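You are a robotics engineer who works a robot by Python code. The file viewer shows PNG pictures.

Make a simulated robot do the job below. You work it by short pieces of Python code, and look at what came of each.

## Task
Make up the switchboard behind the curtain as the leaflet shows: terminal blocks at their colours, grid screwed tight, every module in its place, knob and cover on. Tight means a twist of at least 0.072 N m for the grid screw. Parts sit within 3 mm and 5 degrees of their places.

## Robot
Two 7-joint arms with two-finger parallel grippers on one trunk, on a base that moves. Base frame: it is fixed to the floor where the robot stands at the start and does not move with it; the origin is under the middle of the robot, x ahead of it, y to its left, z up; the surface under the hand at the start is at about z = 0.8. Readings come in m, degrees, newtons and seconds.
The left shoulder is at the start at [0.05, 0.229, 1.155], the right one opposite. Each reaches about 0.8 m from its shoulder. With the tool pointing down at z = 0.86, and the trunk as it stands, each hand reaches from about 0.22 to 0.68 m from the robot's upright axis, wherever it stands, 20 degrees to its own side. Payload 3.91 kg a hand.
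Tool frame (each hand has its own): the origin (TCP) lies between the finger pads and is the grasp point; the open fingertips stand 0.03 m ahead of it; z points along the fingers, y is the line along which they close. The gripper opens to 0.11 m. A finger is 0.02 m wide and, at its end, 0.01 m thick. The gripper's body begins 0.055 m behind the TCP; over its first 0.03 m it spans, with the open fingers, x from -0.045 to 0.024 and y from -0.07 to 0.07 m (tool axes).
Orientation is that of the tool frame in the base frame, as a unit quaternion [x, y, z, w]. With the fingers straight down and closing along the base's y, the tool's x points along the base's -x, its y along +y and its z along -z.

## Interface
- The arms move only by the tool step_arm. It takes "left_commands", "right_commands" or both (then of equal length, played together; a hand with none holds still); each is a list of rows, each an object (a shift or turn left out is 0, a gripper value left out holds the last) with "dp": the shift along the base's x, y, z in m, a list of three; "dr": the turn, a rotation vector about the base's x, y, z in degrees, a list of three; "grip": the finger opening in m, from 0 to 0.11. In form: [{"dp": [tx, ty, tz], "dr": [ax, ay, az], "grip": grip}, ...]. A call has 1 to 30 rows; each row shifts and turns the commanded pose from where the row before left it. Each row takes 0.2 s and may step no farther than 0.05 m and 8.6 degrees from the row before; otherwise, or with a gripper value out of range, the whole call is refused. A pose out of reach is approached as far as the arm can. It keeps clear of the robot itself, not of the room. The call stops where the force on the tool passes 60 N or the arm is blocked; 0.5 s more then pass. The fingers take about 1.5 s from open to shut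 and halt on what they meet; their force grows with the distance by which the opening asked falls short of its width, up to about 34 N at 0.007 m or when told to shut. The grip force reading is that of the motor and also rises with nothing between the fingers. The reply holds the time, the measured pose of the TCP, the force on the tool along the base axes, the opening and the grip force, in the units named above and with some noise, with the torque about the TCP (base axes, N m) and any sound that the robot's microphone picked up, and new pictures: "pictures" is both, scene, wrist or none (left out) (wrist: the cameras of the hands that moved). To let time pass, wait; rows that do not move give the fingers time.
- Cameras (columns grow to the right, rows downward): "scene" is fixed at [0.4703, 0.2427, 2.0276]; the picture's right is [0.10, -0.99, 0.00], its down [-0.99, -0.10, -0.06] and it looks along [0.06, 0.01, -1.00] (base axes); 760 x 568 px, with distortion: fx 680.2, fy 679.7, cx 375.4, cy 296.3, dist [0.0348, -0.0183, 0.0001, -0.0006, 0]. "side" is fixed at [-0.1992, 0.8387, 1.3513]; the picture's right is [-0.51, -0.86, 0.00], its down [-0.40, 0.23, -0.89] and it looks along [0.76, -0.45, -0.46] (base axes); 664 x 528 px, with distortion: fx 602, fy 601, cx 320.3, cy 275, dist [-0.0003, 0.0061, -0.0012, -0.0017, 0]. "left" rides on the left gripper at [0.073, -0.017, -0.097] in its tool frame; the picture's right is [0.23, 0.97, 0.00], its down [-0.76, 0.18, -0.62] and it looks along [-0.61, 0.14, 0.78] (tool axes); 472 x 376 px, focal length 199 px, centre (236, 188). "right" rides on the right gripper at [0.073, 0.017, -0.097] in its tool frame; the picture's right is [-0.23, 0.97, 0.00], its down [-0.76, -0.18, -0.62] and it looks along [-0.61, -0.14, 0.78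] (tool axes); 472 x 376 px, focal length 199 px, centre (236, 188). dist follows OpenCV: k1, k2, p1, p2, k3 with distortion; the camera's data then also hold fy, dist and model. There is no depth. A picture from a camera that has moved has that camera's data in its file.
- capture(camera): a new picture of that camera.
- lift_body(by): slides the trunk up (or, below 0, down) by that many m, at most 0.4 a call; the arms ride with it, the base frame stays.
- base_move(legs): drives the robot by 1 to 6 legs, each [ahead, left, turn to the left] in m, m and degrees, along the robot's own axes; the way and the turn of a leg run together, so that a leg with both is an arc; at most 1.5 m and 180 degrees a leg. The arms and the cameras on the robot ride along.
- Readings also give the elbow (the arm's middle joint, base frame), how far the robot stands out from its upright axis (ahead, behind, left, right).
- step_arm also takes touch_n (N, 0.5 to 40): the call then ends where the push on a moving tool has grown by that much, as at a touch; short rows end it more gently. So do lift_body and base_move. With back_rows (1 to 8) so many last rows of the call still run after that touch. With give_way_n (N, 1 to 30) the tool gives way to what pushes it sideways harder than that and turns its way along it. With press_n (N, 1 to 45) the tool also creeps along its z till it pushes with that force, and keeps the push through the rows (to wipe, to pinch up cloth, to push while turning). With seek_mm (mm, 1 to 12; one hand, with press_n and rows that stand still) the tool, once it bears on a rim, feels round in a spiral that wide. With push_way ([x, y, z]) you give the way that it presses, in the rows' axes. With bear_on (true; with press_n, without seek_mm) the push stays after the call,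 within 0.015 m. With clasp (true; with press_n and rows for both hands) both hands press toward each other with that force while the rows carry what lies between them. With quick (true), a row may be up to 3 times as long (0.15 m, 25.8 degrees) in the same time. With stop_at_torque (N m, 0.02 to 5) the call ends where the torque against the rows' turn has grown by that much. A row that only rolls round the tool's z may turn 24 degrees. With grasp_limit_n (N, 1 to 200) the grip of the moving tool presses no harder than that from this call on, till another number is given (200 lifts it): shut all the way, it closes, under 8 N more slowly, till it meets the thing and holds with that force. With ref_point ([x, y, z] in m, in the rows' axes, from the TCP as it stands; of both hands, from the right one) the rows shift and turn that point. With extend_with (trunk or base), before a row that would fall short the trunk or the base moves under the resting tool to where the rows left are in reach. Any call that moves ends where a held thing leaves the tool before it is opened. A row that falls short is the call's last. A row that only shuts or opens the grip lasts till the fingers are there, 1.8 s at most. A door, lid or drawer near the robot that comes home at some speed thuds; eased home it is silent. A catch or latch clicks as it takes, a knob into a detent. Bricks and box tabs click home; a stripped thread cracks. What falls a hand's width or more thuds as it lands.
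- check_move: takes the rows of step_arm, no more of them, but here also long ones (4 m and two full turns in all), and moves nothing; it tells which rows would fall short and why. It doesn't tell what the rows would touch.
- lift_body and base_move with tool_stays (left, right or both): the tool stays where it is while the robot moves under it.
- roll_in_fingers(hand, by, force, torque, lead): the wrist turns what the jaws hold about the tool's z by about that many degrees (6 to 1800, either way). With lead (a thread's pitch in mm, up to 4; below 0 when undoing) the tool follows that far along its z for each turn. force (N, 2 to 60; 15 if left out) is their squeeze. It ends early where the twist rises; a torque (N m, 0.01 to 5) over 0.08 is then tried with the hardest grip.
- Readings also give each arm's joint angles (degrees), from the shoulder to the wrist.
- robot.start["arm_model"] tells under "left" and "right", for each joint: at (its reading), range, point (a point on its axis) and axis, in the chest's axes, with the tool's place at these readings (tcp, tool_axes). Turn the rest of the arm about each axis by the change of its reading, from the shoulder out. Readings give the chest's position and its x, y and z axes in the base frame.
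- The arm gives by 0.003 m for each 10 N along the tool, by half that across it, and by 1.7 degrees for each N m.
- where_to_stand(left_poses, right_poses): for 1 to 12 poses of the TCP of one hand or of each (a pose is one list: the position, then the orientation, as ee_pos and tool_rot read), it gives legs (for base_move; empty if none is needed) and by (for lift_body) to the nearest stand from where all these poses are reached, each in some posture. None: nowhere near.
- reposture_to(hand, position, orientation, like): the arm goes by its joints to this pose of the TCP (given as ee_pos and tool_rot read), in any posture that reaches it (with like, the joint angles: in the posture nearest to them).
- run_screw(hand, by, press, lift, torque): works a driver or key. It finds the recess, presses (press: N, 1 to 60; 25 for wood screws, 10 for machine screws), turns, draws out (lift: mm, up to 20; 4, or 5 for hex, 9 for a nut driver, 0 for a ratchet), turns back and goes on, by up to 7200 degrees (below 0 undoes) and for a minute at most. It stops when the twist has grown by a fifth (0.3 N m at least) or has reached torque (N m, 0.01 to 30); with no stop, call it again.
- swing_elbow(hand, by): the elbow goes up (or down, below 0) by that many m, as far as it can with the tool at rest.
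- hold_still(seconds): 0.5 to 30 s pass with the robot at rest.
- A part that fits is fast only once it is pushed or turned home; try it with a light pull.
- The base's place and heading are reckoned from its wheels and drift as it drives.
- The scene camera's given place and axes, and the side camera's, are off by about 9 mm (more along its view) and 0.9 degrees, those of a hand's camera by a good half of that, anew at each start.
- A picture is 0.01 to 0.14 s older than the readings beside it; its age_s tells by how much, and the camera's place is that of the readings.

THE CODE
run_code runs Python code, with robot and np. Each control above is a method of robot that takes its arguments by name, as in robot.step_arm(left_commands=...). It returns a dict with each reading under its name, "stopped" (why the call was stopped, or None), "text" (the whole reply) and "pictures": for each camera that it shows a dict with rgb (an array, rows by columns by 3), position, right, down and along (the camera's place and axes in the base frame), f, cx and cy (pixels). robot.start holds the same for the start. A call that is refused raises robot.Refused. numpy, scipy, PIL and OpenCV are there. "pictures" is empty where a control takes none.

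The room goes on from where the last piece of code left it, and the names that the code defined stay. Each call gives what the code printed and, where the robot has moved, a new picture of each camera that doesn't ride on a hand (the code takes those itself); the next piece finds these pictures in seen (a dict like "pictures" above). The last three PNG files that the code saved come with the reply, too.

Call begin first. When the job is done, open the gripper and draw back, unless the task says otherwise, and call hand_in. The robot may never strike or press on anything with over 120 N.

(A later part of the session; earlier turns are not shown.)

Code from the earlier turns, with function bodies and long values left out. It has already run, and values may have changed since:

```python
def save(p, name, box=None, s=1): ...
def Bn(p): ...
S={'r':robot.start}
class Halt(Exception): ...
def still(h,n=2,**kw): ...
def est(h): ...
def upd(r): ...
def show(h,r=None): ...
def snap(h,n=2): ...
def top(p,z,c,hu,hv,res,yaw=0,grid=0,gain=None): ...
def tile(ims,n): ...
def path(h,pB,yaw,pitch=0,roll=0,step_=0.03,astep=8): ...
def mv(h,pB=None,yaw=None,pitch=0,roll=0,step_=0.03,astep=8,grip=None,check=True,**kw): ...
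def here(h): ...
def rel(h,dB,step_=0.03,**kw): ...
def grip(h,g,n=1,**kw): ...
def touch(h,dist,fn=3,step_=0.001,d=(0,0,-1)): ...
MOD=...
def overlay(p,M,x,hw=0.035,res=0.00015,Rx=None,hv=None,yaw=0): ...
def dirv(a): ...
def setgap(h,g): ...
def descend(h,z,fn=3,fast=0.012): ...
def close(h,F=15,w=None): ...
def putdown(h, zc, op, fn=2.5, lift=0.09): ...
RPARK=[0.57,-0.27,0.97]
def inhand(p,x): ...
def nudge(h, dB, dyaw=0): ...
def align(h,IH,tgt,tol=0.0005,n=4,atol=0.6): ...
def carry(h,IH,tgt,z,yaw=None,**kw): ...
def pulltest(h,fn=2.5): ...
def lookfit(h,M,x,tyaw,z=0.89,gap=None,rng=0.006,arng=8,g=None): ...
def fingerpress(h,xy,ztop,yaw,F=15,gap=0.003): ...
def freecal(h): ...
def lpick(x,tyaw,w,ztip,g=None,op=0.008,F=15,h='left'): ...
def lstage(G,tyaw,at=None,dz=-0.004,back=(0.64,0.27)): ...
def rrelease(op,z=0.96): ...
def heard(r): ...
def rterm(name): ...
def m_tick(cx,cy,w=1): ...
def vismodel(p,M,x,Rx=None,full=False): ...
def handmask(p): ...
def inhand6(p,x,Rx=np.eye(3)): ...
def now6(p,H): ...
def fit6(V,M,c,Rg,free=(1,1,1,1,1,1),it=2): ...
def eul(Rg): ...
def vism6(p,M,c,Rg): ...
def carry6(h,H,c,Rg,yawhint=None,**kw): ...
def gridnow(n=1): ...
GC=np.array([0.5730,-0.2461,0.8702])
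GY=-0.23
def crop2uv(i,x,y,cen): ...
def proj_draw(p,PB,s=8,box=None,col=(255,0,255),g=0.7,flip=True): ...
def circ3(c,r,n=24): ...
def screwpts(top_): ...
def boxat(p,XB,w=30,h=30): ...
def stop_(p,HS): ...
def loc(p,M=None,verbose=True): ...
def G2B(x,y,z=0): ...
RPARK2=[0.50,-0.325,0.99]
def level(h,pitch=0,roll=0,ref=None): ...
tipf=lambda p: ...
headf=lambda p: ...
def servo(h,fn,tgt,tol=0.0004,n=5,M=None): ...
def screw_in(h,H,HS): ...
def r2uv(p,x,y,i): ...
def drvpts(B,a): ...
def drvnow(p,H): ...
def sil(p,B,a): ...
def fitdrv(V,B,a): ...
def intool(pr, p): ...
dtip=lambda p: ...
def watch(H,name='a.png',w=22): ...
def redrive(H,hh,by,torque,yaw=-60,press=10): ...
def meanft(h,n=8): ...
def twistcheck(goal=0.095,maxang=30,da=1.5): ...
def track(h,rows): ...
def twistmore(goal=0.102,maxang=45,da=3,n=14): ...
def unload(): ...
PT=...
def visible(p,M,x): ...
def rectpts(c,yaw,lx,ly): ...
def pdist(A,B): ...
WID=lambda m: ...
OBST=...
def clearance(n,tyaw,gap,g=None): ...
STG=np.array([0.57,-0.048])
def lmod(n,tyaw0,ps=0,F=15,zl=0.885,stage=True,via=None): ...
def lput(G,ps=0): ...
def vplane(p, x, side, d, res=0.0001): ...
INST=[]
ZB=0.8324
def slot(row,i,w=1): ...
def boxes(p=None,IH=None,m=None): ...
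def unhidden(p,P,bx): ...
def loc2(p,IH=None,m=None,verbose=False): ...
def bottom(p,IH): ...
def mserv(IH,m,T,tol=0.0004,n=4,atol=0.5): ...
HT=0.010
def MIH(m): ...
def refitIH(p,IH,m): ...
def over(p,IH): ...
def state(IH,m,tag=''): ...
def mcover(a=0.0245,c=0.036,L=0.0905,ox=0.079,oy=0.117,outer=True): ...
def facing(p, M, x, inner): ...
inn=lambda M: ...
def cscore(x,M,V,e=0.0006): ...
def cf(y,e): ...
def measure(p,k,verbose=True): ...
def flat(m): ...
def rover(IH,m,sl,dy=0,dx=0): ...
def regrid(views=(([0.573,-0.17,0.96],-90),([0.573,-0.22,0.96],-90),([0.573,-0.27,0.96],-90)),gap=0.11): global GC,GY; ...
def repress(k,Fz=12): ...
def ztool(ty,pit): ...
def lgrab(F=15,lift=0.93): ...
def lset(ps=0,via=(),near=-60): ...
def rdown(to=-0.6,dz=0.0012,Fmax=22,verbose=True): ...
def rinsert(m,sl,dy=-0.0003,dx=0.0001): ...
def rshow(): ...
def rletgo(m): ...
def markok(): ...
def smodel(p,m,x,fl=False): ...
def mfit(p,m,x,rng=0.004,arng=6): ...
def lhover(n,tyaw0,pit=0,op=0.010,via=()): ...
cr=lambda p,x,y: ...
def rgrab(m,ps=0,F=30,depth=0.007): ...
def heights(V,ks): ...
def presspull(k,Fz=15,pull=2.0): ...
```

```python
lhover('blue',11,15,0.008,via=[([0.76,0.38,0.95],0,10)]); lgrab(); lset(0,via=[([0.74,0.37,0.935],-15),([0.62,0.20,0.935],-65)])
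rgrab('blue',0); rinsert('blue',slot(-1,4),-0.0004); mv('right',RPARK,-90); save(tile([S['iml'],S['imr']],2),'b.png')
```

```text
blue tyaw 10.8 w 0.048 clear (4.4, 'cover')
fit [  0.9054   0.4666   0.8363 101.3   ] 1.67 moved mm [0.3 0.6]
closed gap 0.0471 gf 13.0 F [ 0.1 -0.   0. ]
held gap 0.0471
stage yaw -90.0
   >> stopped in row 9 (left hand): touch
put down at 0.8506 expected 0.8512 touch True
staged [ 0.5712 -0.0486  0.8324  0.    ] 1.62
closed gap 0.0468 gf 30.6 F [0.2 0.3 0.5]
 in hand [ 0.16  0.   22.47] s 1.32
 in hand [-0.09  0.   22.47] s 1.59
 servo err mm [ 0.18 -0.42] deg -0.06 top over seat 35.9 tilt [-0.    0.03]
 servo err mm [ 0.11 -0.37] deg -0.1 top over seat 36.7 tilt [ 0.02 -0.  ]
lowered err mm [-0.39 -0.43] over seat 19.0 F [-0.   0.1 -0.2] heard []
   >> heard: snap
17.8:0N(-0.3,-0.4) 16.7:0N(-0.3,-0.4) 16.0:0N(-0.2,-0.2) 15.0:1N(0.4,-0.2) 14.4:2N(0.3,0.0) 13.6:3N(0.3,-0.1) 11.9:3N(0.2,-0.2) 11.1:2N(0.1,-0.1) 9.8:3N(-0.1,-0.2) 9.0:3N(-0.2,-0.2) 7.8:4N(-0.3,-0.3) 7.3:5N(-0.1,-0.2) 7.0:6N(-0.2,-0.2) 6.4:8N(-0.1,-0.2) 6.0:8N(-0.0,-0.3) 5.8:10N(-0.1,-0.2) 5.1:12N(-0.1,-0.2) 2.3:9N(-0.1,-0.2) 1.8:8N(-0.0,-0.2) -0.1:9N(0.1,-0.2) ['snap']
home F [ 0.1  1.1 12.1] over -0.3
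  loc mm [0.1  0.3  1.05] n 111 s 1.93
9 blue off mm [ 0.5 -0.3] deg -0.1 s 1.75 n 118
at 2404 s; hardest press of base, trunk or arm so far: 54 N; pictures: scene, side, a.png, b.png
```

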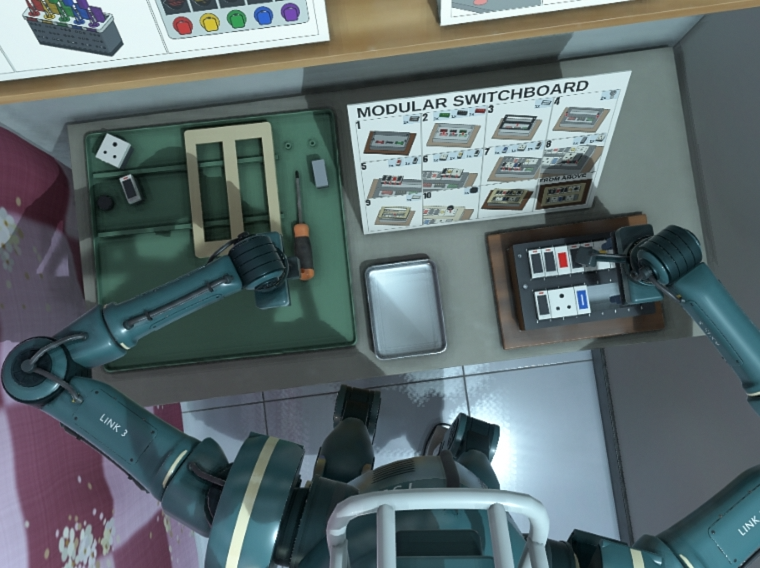

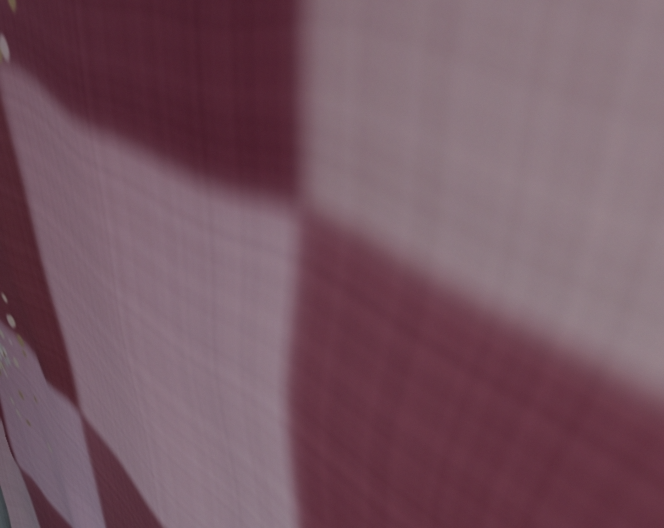

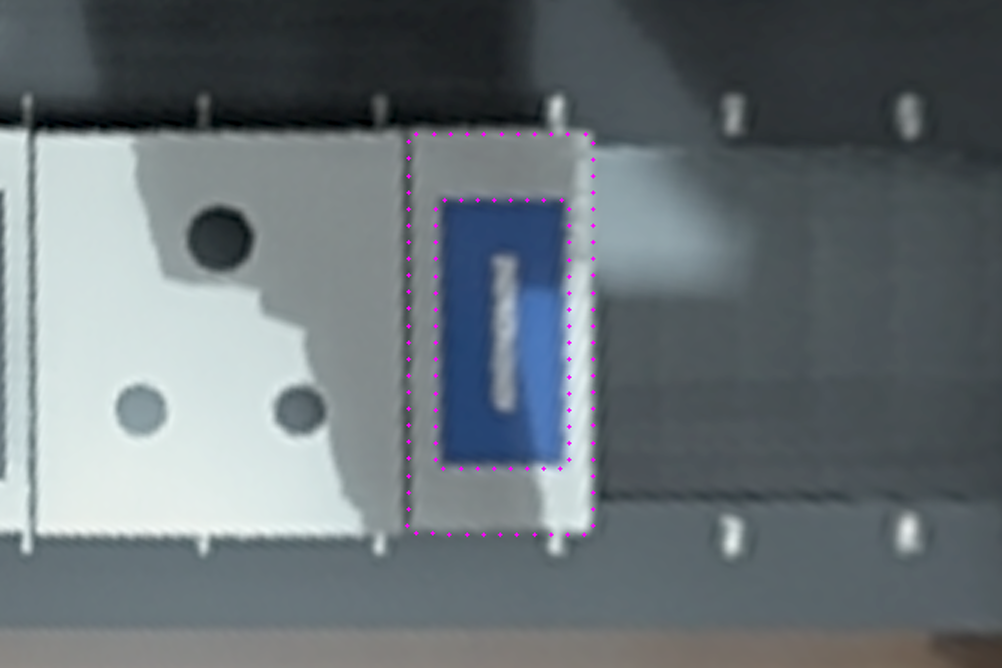

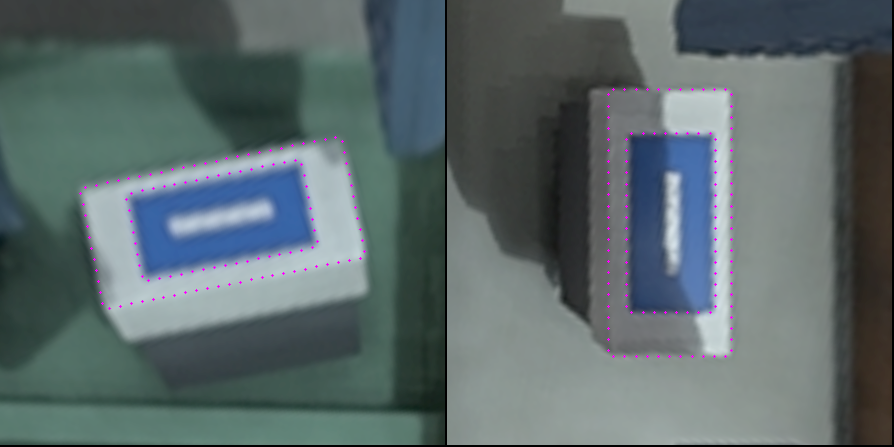

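```python
lhover('swA',-76,0,0.009,via=[([0.76,0.42,0.95],-80,0)]); markok(); lgrab(); lset(0,via=[([0.74,0.40,0.935],-80),([0.62,0.20,0.935],-85)])
rgrab('switch',0); rinsert('switch',slot(-1,5),-0.0004); mv('right',RPARK,-90)
```

```text
swA tyaw -76.5 w 0.048 clear (6.9, 'sock1')
fit [ 0.8444  0.528   0.8363 13.6   ] 1.6 moved mm [ 0.2 -0.3]
red [ 1.33 -0.39]
closed gap 0.0472 gf 12.7 F [-0.1 -0.   0. ]
held gap 0.0472
stage yaw -90.0
   >> stopped in row 8 (left hand): touch
put down at 0.8517 expected 0.8521 touch True
staged [ 0.57   -0.0466  0.8324  0.2   ] 1.66
closed gap 0.0469 gf 29.9 F [0.1 0.1 0.3]
 in hand [-0.21  0.   23.55] s 1.34
 in hand [-0.36  0.   23.55] s 1.7
 servo err mm [0.05 0.25] deg -0.06 top over seat 37.5 tilt [-0.09  0.03]
lowered err mm [0.02 0.3 ] over seat 19.0 F [-0.  -0.1 -0.1] heard []
   >> heard: snap
17.7:-0N(0.1,0.3) 16.8:-0N(0.0,0.2) 15.8:1N(-0.0,-0.2) 15.4:1N(-0.0,-0.3) 14.1:2N(-0.0,-0.2) 13.7:4N(-0.3,-0.2) 11.6:2N(0.1,-0.2) 10.5:3N(0.1,-0.2) 9.4:3N(-0.0,-0.2) 8.6:3N(0.0,-0.2) 7.8:4N(-0.0,-0.1) 7.2:6N(-0.1,-0.2) 7.0:6N(-0.1,-0.1) 6.2:9N(-0.2,-0.1) 6.0:10N(-0.2,-0.2) 5.5:11N(-0.1,-0.2) 3.0:9N(0.3,-0.2) 2.5:9N(0.1,-0.2) 1.7:9N(0.1,-0.1) -0.2:10N(0.0,-0.2) ['snap']
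home F [-1.1 -1.1 14.4] over -0.2
  loc mm [-0.59  0.65  0.42] n 93 s 2.0
10 switch off mm [0.3 0.6] deg -0.1 s 1.72 n 88
at 2483 s; hardest press of base, trunk or arm so far: 54 N; pictures: scene, side, a.png
```

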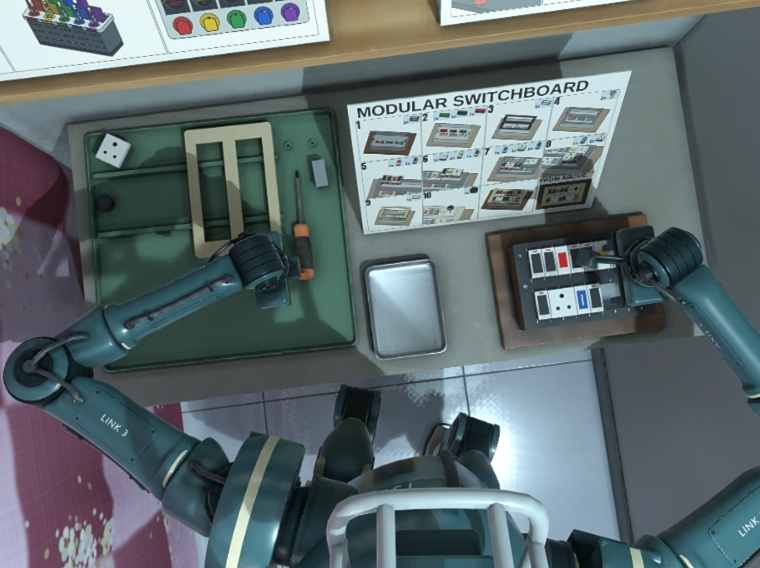

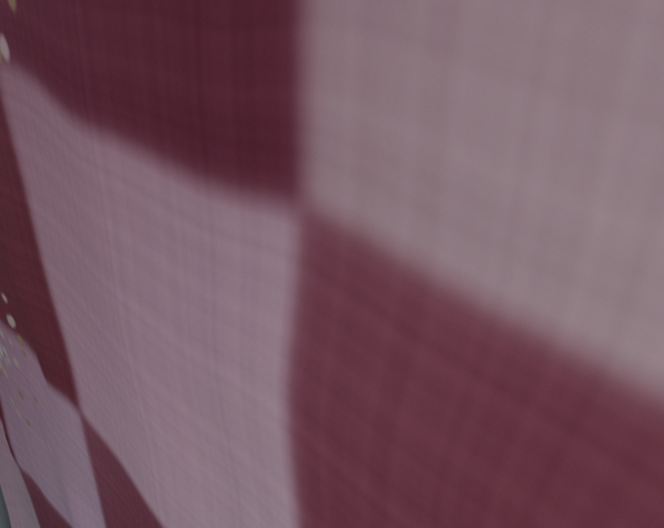

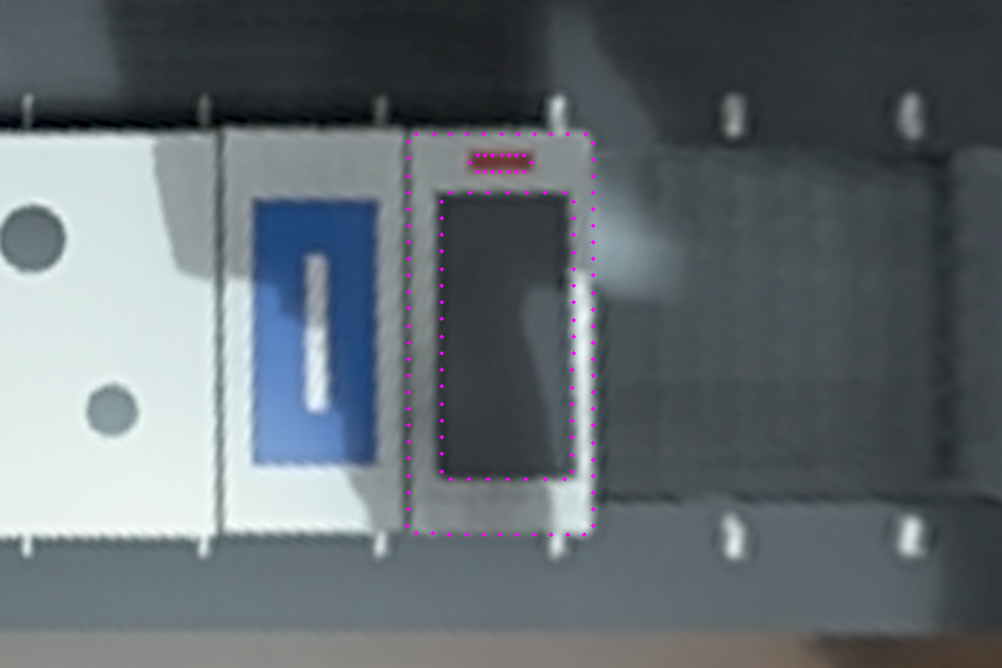

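```python
def gtcp(c,z,G,ty=None):
    ty=G['ty'] if ty is None else ty
    return np.r_[np.array(c[:2])+G.get('o',0)*dirv(ty),z]-0.024*ztool(ty,G['pit'])
def lgrab(F=15,lift=0.93):
    G=S['G']; tcp=gtcp(G['x'],G.get('zg',0.8318),G)
    c=robot.check_move(left_commands=path('left',tcp,G['ty'],G['pit'],0,0.02))['text']
    if 'every row' not in c: raise Halt(c)
    mv('left',[*tcp[:2],here('left')[2]],G['ty'],G['pit'],step_=0.01); descend('left',tcp[2]); close('left',F,G['w']); G['z']=Bn(est('left')[0])[2]
    rel('left',[0,0,0.02],0.005); rel('left',[0,0,lift-here('left')[2]],0.02); print('held gap',S['r']['left_finger_gap']); PT.pop(G['n'],None)
def lset(ps=0,via=(),near=-60):
    G=S['G']; ty=ps-G['dy']; ty=ty+360*np.round((near-ty)/360); pit=G['pit']
    for pB,yw in via: mv('left',pB,yw,pit,step_=0.025)
    tcp=gtcp(STG,0.8278,G,ty); print('stage yaw',ty)
    mv('left',[*tcp[:2],0.92],ty,pit,step_=0.025); putdown('left',G['z']-0.004,G['w']+0.012)
    mv('left',[0.64,0.27,0.94],np.clip(ty,-100,20),0)
x=np.array(PT['sock1'][1]); x[2]=0.8363; G=dict(n='sock1',m='socket',ty=x[3]+90,dy=-90,pit=30,w=0.048,x=x,o=-0.009); tcp=gtcp(x,0.8318,G); print(tcp)
mv('left',[0.76,0.42,0.95],20,15,step_=0.025,grip=0.058); mv('left',[0.86,0.51,0.92],G['ty'],30,step_=0.025); show('left')
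print(robot.check_move(left_commands=path('left',tcp,G['ty'],30,0,0.02))['text'])
mv('left',[*tcp[:2],0.89],G['ty'],30,step_=0.005,touch_n=3); still('left'); show('left')
p=snap('left',3); x2,s=mfit(p,'socket',x); print(x2,s); G['x']=x2; G['ty']=x2[3]+90; S['G']=G
save(overlay(p,MOD['socket'],x2,0.04,0.00018),'a.png'); save(proj_draw(p,None,3,(0,0,472,376)),'b.png')
```

```text
[0.9078 0.5335 0.8526]
left B [0.8618 0.5109 0.9198] ypr [57.1 30.4  0.8] gap 0.0579 gf 0.0 F [ 0.5  0.6 -0.1] T [-0.01 -0.02  0.02] elb [0.53 0.53 1.15] q [54, 71, -65, 74, 50, -76, 89] ch 1.2104
every row is in reach
left B [0.9078 0.5342 0.8898] ypr [57.2 30.4  0.8] gap 0.0579 gf 0.0 F [-0.  -0.5 -0.8] T [0.   0.01 0.  ] elb [0.57 0.49 1.12] q [57, 60, -65, 52, 49, -69, 78] ch 1.2104
[  0.9185   0.5508   0.8363 -32.5   ] 1.806696526547819
at 2492 s; hardest press of base, trunk or arm so far: 54 N; pictures: scene, side, a.png, b.png
```

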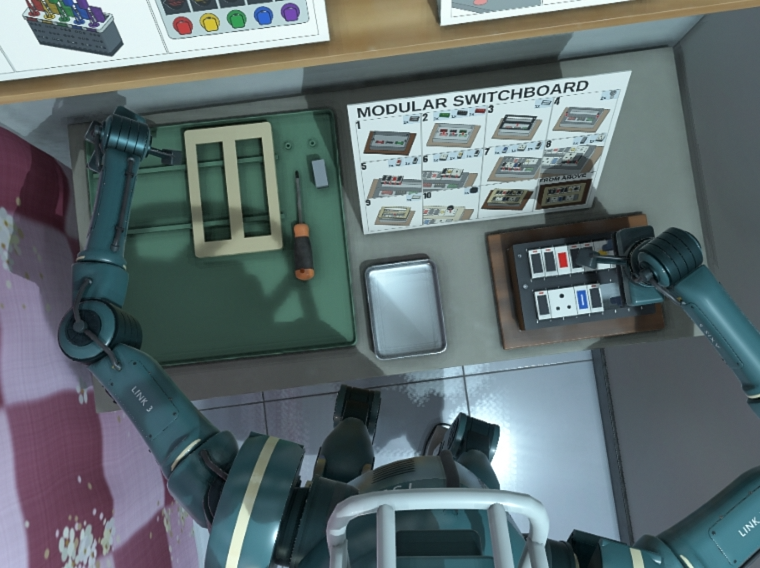

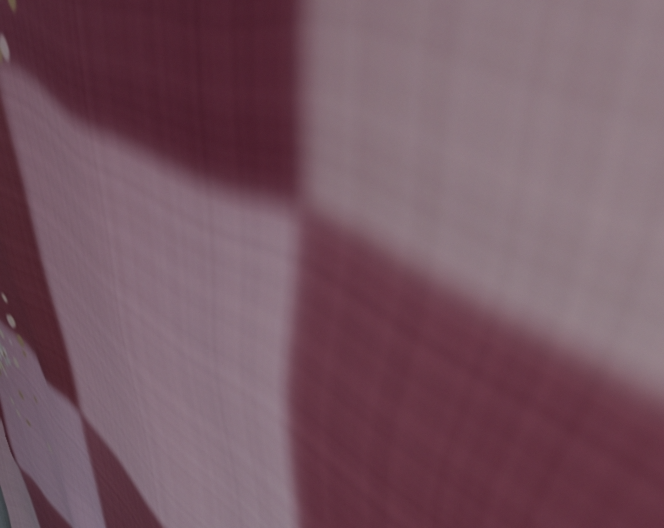

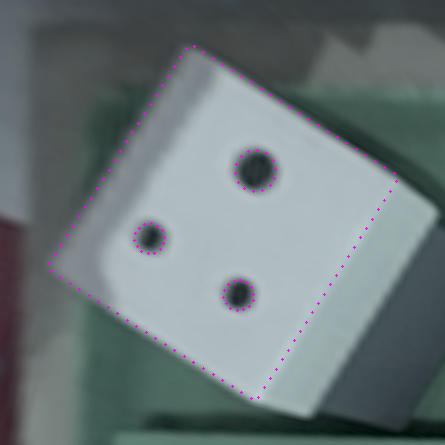

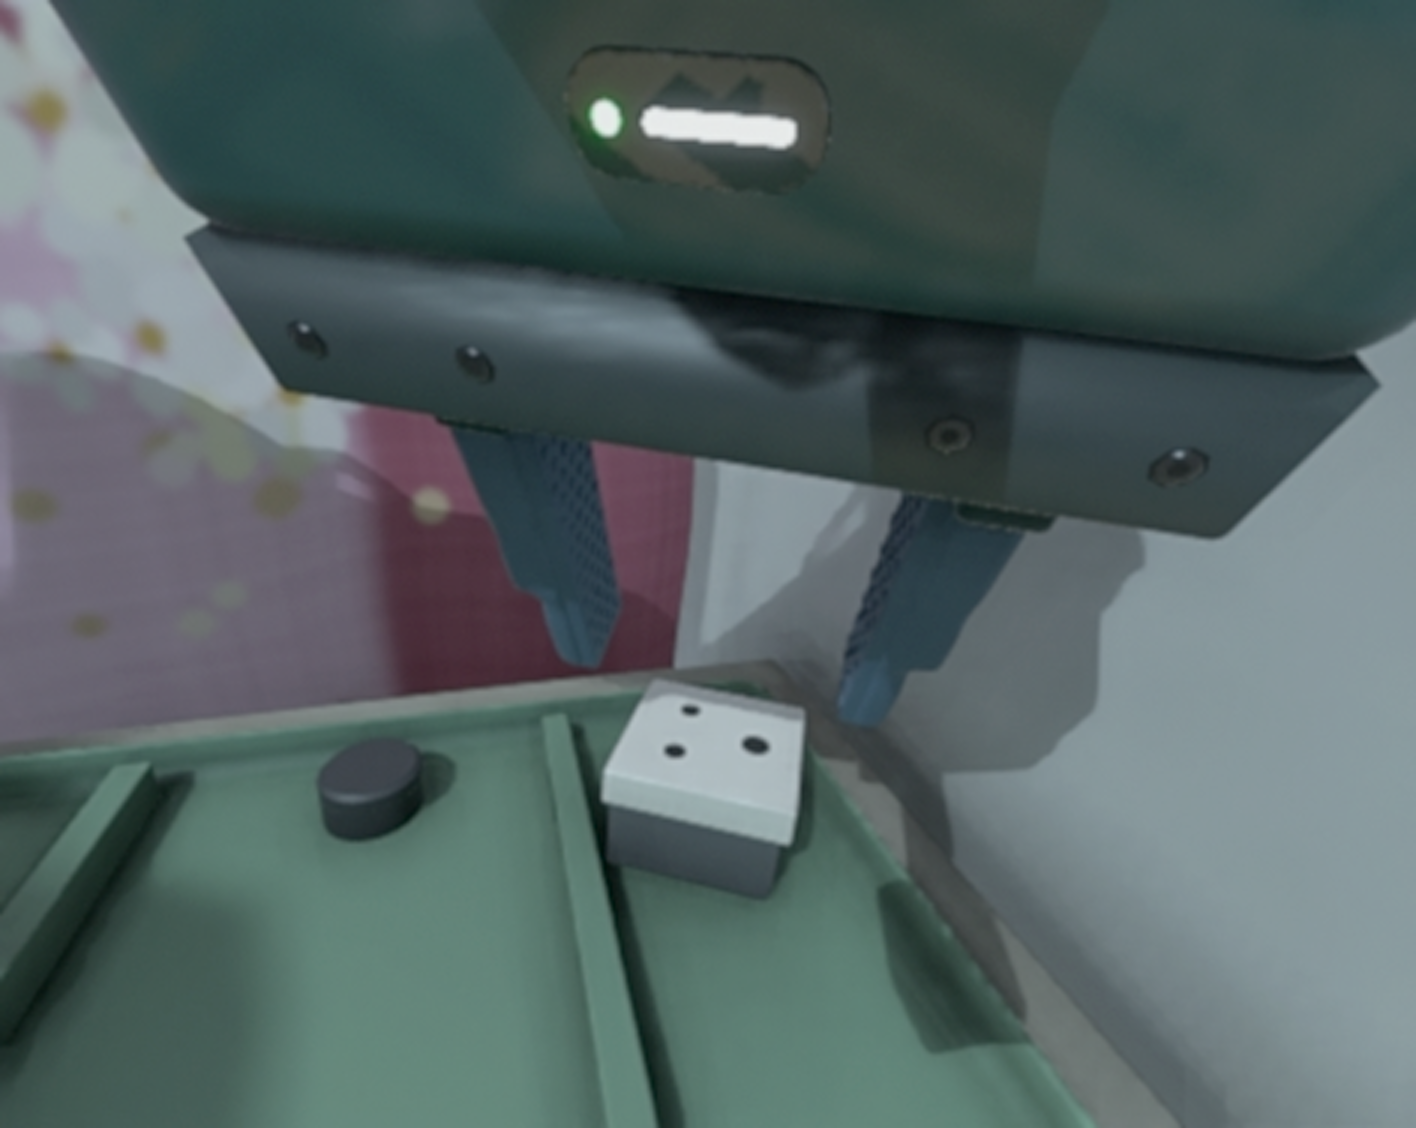

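```python
pK1=p
lgrab(); lset(180,via=[([0.84,0.48,0.935],57),([0.72,0.36,0.935],5),([0.62,0.20,0.935],-55)])
rgrab('socket',180,depth=0.0063); rinsert('socket',slot(-1,6,2),-0.0003,0.0003); mv('right',RPARK,-90)
```

```text
closed gap 0.0473 gf 12.7 F [-0.  -0.2  0.2]
held gap 0.0473
stage yaw -90.0
   >> stopped in row 7 (left hand): touch
put down at 0.8488 expected 0.8479 touch True
staged [  0.5718  -0.0482   0.8324 179.7   ] 2.11
 reversed score 1.09
closed gap 0.0466 gf 30.2 F [-0.1 -0.1 -0. ]
 in hand [-0.71  0.   24.2 ] s 2.0
 in hand [-0.86  0.   24.19] s 1.82
 servo err mm [ 2.15 -1.6 ] deg 0.22 top over seat 38.8 tilt [-0.19  0.39]
 servo err mm [ 0.61 -0.  ] deg 0.22 top over seat 38.0 tilt [-0.19  0.41]
 servo err mm [-0.19  0.33] deg 0.18 top over seat 38.6 tilt [-0.18  0.38]
lowered err mm [0.03 0.06] over seat 19.3 F [-0.3 -0.1 -0.5] heard []
   >> heard: snap
18.1:0N(-0.1,0.1) 16.9:-0N(-0.2,0.0) 15.7:-0N(-0.2,0.1) 14.4:-1N(0.9,-0.1) 12.5:-0N(-0.2,0.2) 11.4:-0N(-0.2,0.2) 11.3:-1N(-0.0,-0.9) 10.0:-0N(0.0,0.1) 8.8:-0N(0.1,0.2) 6.3:-1N(0.3,0.0) 5.2:-0N(0.1,0.1) 5.3:-1N(0.2,0.1) 3.1:-0N(0.2,0.2) 1.8:-1N(-0.1,-0.1) 1.8:-1N(0.1,-0.1) 0.6:-0N(0.1,-0.1) 0.7:4N(0.5,-0.5) ['snap']
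home F [-2.  -0.1  8. ] over 0.8
  loc mm [-0.02  0.35  0.03] n 73 s 2.0
11 socket off mm [ 0.3 -0.2] deg -0.2 s 2.24 n 134
at 2573 s; hardest press of base, trunk or arm so far: 54 N; pictures: scene, side, a.png
```

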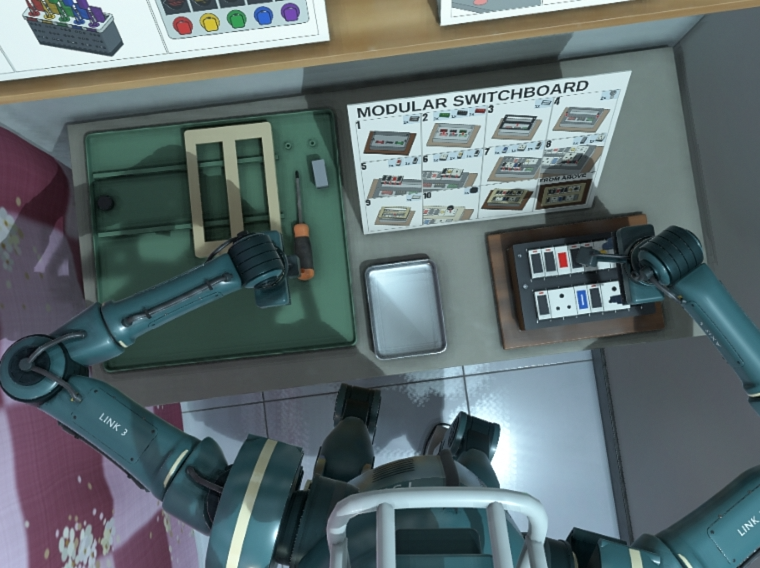

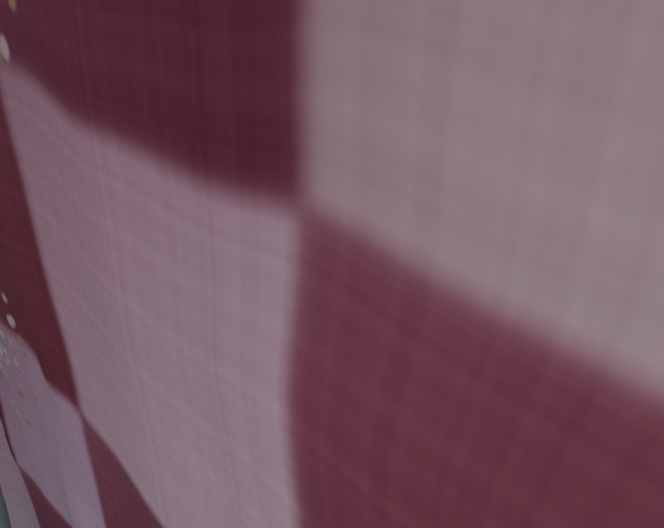

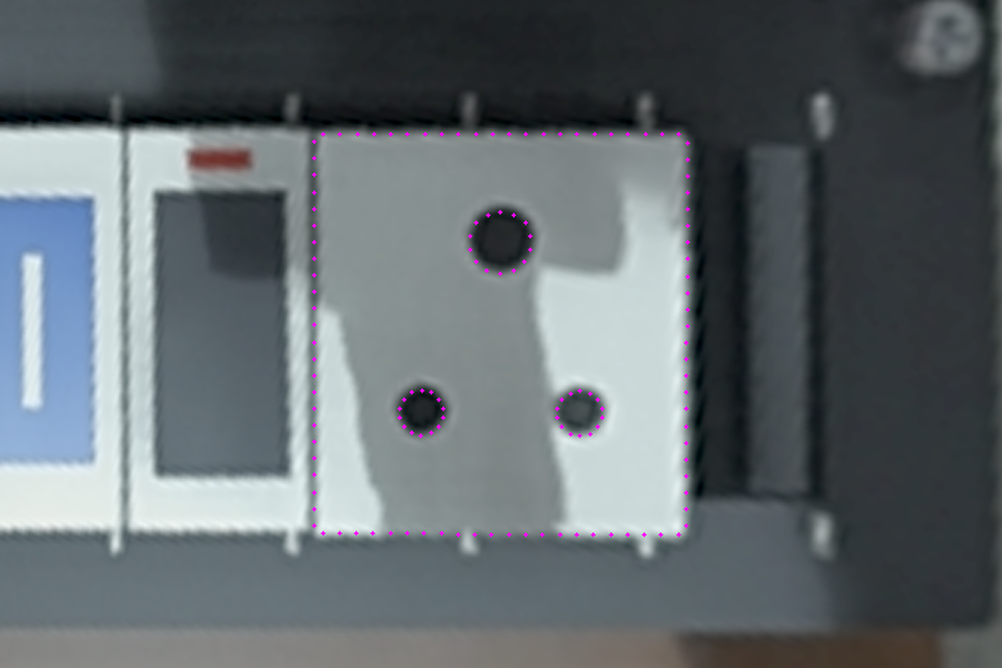

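```python
presspull(11,13,1.5); mv('right',RPARK,-90)
lhover('grey',-88,0,0.010,via=[([0.76,0.24,0.94],-88,0)]); lgrab(); lset(0,via=[([0.74,0.23,0.935],-88),([0.62,0.20,0.935],-90)])
rgrab('grey',0,depth=0.0065); p=rover(S['IH'],'grey',slot(-1,8),-0.0003,0.0001); S['p']=p; rshow(); save(tile([S['iml'],S['imr']],2),'a.png'); show('right')
```

```text
closed gap 0.047 gf 29.9 F [-0.2 -0.1  0. ]
-0.2N@34.6 13.2N@34.6 3.2N@34.5 1.9N@34.6 2.4N@34.6 2.6N@34.6 0.3N@34.6 0.1N@34.6 0.4N@34.6 -2.5N@34.6 15.9N@34.5 []
  loc mm [-0.03  0.19 -0.14] n 68 s 2.11
11 socket off mm [ 0.1 -0.3] deg -0.2 s 2.32 n 134
grey tyaw -87.7 w 0.048 clear (49.0, 'drv')
fit [0.8275 0.1852 0.8363 2.5   ] 1.44 moved mm [0.6 0.3]
closed gap 0.0474 gf 12.8 F [-0.  0. -0.]
held gap 0.0474
stage yaw -90.0
   >> stopped in row 8 (left hand): touch
put down at 0.8517 expected 0.8522 touch True
staged [ 0.5713 -0.0484  0.8324 -0.5   ] 1.1
Traceback (most recent call last):
  File "code145", line 3, in <module>
    rgrab('grey',0,depth=0.0065); p=rover(S['IH'],'grey',slot(-1,8),-0.0003,0.0001); S['p']=p; rshow(); save(tile([S['iml'],S['imr']],2),'a.png'); show('right')
    ~~~~~^^^^^^^^^^^^^^^^^^^^^^^
  File "code135", line 5, in rgrab
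    if s<1.15: save(S['imr'],'a.png'); raise Halt('poor fit')
                                       ^^^^^^^^^^^^^^^^^^^^^^
Halt: poor fit
at 2641 s; hardest press of base, trunk or arm so far: 54 N; pictures: scene, side, a.png
```

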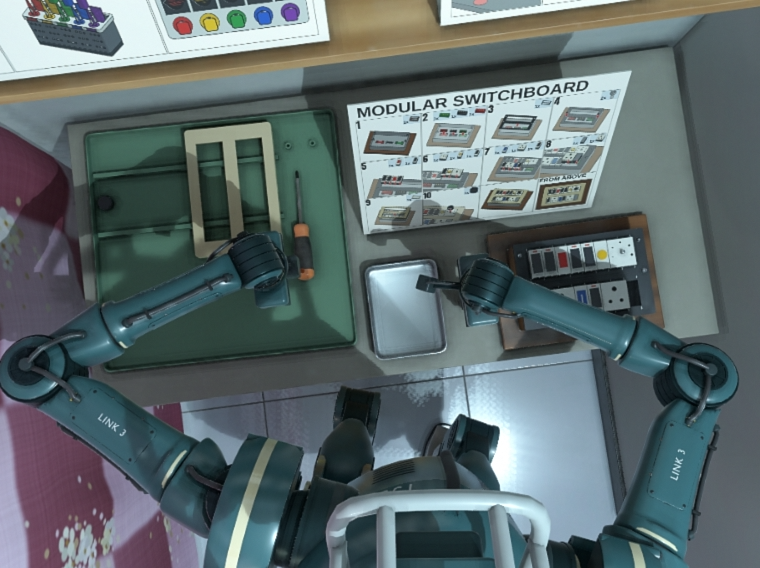

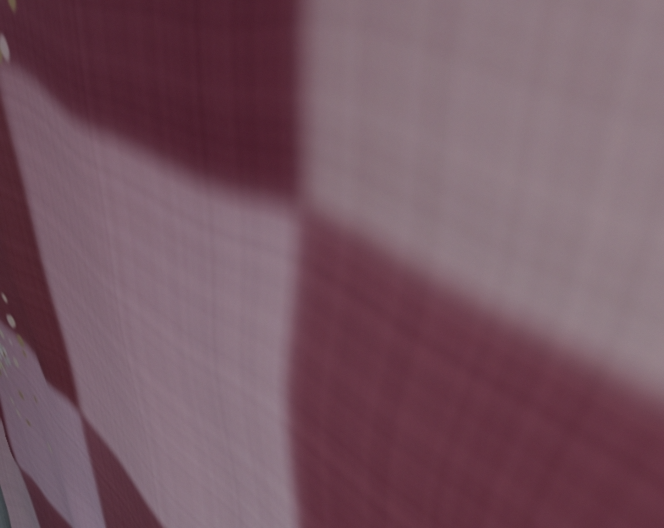

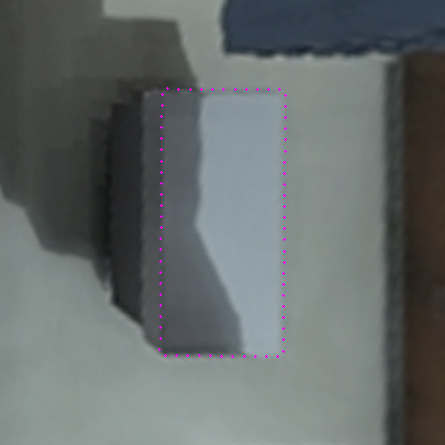

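```python
p=snap('right',3); xr,s=mfit(p,'grey',np.r_[STG,ZB,0]); print(xr,s); ty=xr[3]-90+0.2
mv('right',[*(xr[:2]+0.0006*dirv(ty)),0.874],ty,step_=0.01); descend('right',ZB-0.0065+0.03); close('right',30,0.048)
p=snap('right',3); a=inhand(p,xr)[0]; a[1]=0; print(a); IH=refitIH(p,(a,90.1),'grey')
rel('right',[0,0,0.02],0.005); rel('right',[0,0,0.96-here('right')[2]],0.02); S['IH']=IH; S['m']='grey'
p=rover(IH,'grey',slot(-1,8),-0.0003,0.0001); S['p']=p; rshow(); show('right')
```

```text
[ 0.5713 -0.0484  0.8324 -0.5   ] 1.1069375128694336
closed gap 0.0469 gf 30.5 F [-0.1 -0.1  0.2]
[-0.0009  0.      0.0228]
 in hand [-0.97  0.   22.83] s 0.89
 in hand [-1.02  0.   22.83] s 1.22
 servo err mm [-0.52 -0.95] deg 0.19 top over seat 37.7 tilt [0.16 0.29]
 servo err mm [0.37 0.35] deg 0.11 top over seat 36.8 tilt [0.19 0.27]
 servo err mm [ 0.39 -0.86] deg 0.15 top over seat 36.5 tilt [0.11 0.21]
 servo err mm [-0.44  0.38] deg 0.16 top over seat 37.2 tilt [0.2  0.29]
right B [ 0.5365 -0.3238  0.9398] ypr [-90.4   0.1   0.3] gap 0.0469 gf 30.1 F [-0.2 -1.2 -1.2] T [ 0.02  0.04 -0.01] elb [ 0.25 -0.41  1.18] q [78, 54, -90, 97, -98, 82, -68] ch 1.2159
at 2656 s; hardest press of base, trunk or arm so far: 54 N; pictures: scene, side, b.png
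```

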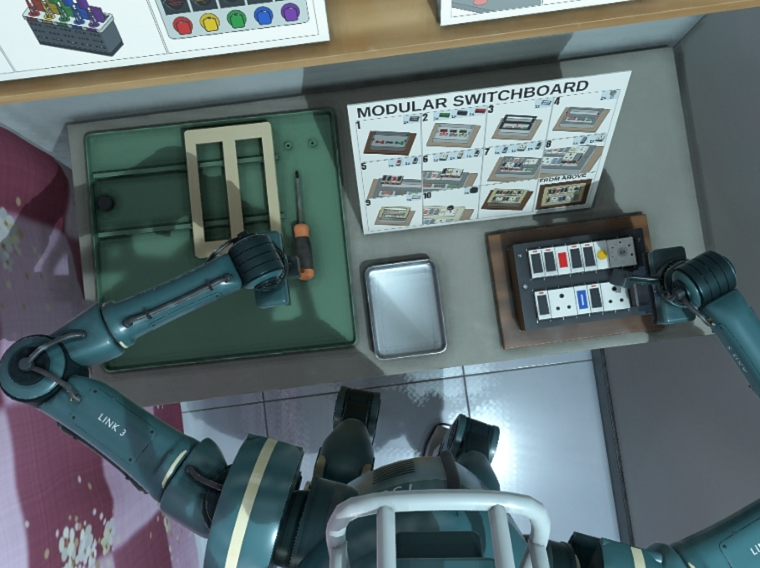

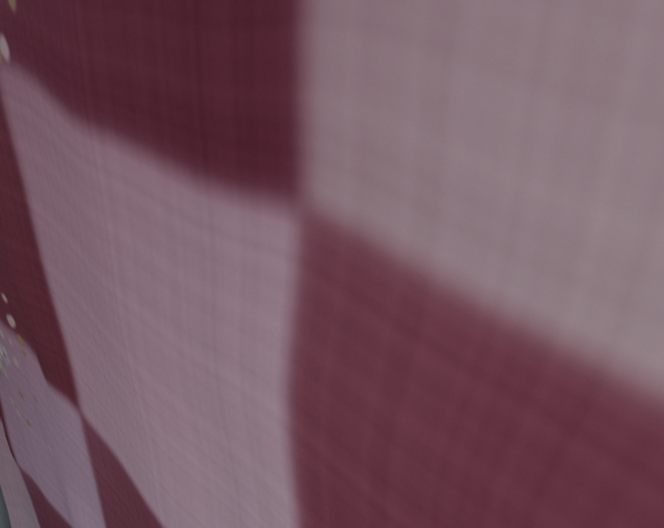

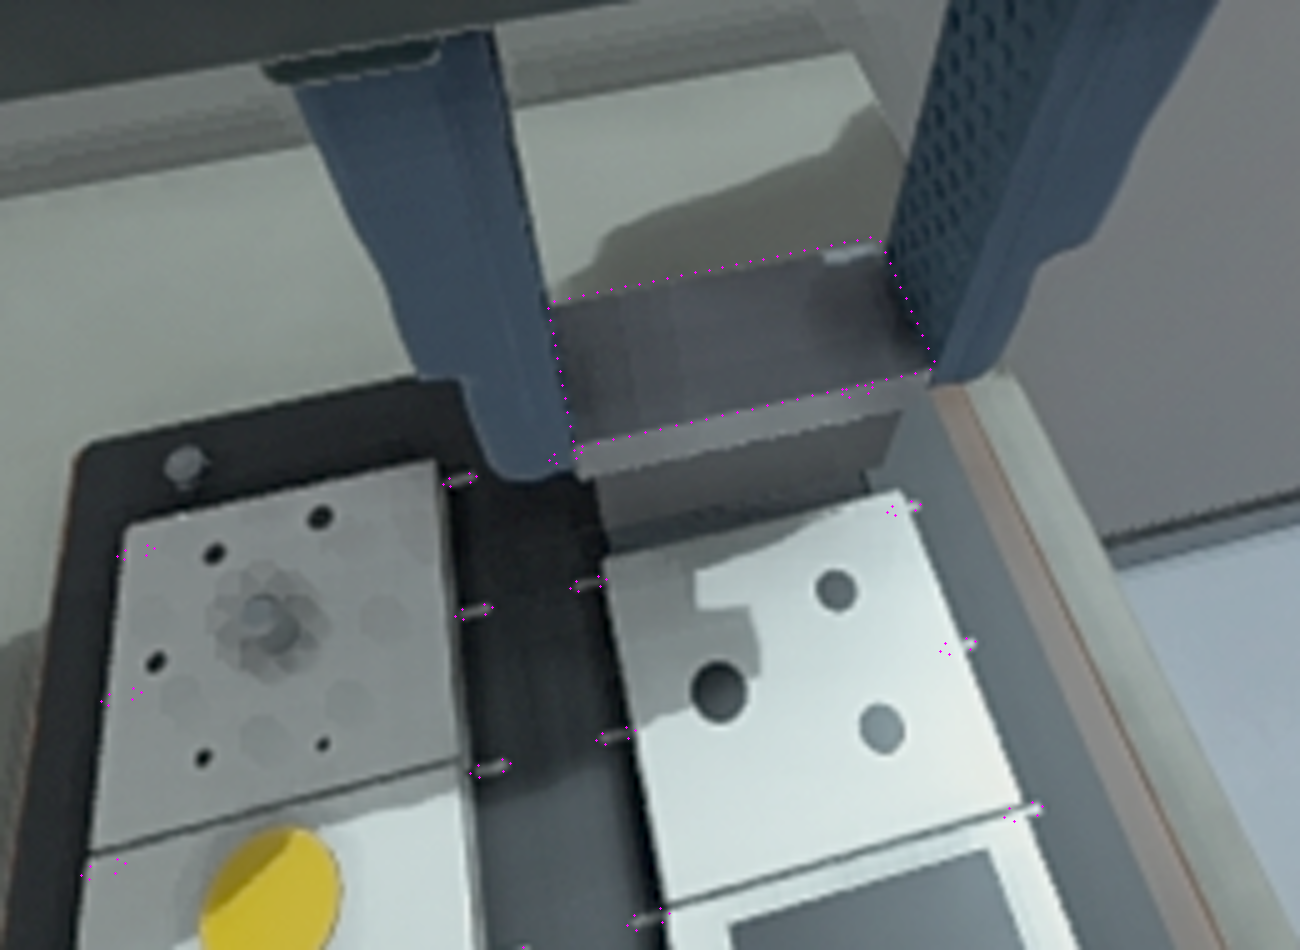

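```python
IH=S['IH']; o=over(p,IH)
st=touch('right',(o-20)*1e-3,2.5,0.001); p=state(IH,'grey','lowered'); S['p']=p
if st: rshow(); raise Halt('early touch')
hs,o,F=rdown()
if 'snap' not in hs: rshow(); raise Halt('no snap')
rletgo('grey'); save(S['imi'],'a.png',s=1.5)
```

```text
lowered err mm [ 0.26 -0.04] over seat 19.2 F [-0.2  0.2 -0.3] heard []
   >> heard: snap
18.0:-0N(0.3,-0.1) 17.1:-0N(0.2,-0.3) 16.2:1N(-0.2,-0.3) 15.3:3N(-0.1,-0.3) 14.7:4N(0.0,-0.4) 13.3:3N(-0.1,-0.3) 12.7:3N(-0.1,-0.3) 11.0:3N(0.0,-0.3) 10.0:3N(0.1,-0.3) 8.7:4N(0.1,-0.4) 8.3:5N(0.0,-0.5) 8.0:6N(-0.0,-0.4) 7.5:8N(0.1,-0.4) 7.2:9N(0.0,-0.5) 6.4:11N(-0.1,-0.4) 4.1:9N(0.1,-0.4) 3.7:9N(-0.0,-0.5) 2.1:9N(0.0,-0.4) ['snap']
home F [-0.4  0.5 11.5] over 0.9
  loc mm [ 0.18 -0.34 -0.01] n 50 s 2.11
12 grey off mm [0.6 0.4] deg -0.3 s 1.77 n 70
at 2688 s; hardest press of base, trunk or arm so far: 54 N; pictures: scene, side, a.png
```

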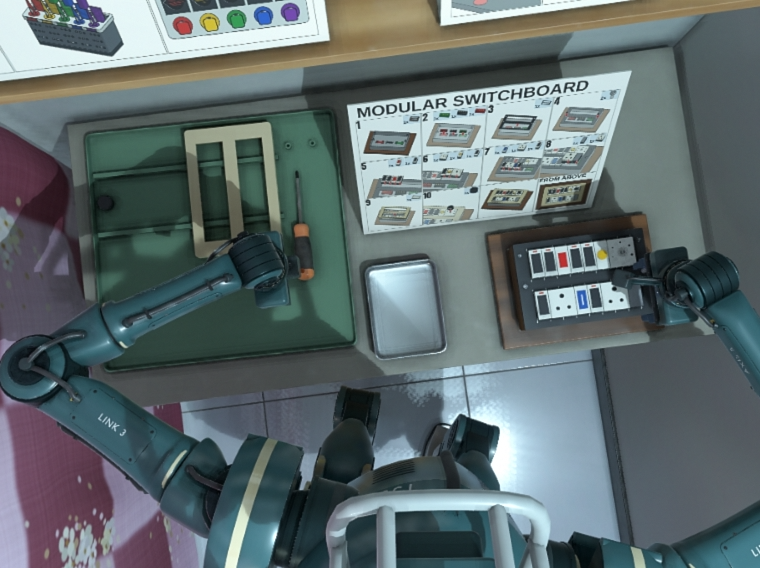

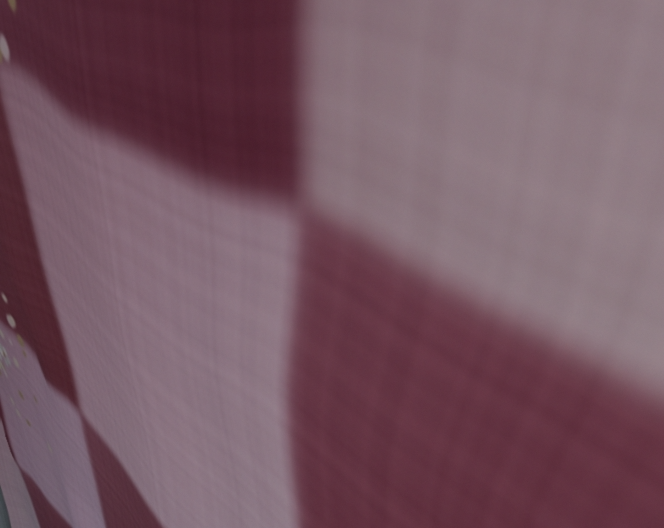

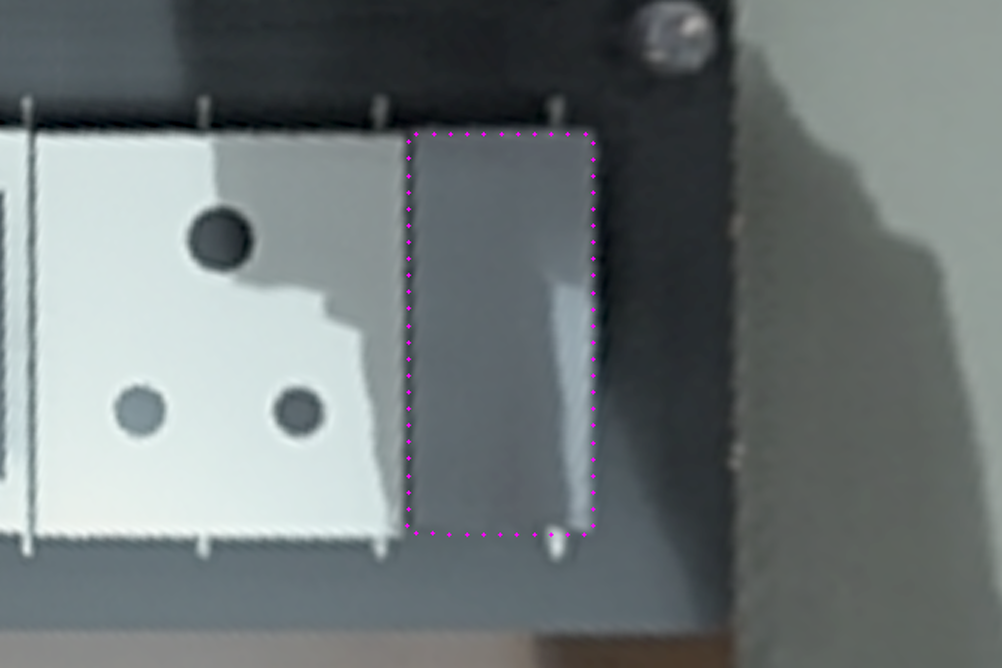

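```python
repress(12,14)
V=[]
for pB in ([0.555,-0.345,0.96],[0.555,-0.30,0.96],[0.555,-0.25,0.96],[0.555,-0.20,0.96],[0.555,-0.16,0.96]):
    mv('right',pB,-90,grip=0.11); setgap('right',0.11); still('right'); V.append(loc2(snap('right',3)))
heights(V,range(13)); VALL=V
save(top(V[3],GC[2]+HT,GC,0.085,0.125,0.00016,yaw=GY,gain=0.7),'a.png')
mv('right',RPARK2,-20,10)
mv('left',[0.571,0.08,0.97],-90,45,grip=0.11); mv('left',[0.571,-0.03,0.965],-90,62); still('left'); pl=snap('left',4)
save(proj_draw(pl,None,9,boxat(pl,G2B(0,0.03,0.005),100,60)),'b.png')
mv('left',[0.60,0.12,0.97],-90,30); mv('left',[0.64,0.27,0.95],-60,0); mv('right',RPARK,-90)
```

```text
closed gap 0.047 gf 29.7 F [-0.2  0.1 -0.1]
repress F [-0.3 -1.2 15.7] z 0.9031 []
  loc mm [-0.49  0.24  0.6 ] n 51 s 2.16
12 grey off mm [0.4 0.4] deg -0.4 s 1.94 n 70
0 switch too few views
1 switch too few views
2 red too few views
3 switch 2 off mm [-0.4  1.4  2.9] deg 0.0 1.69
4 switch 2 off mm [-0.2  0.7  1.7] deg 0.0 1.81
5 yellow 2 off mm [ 0.1 -0.5  0.6] deg 0.3 1.51
6 reg too few views
7 switch 2 off mm [ 0.2  0.2 -0.4] deg 0.3 2.1
8 socket 3 off mm [0.8 0.6 2.2] deg -0.3 2.02
9 blue 4 off mm [0.4 0.6 0. ] deg 0.0 1.77
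10 switch 4 off mm [ 0.5 -0.4  0.7] deg 0.2 1.82
11 socket 4 off mm [0.5 0.6 1.3] deg 0.0 1.95
12 grey 3 off mm [0.8 0.7 0.7] deg -0.2 1.77
at 2724 s; hardest press of base, trunk or arm so far: 54 N; pictures: scene, side, a.png, b.png
```

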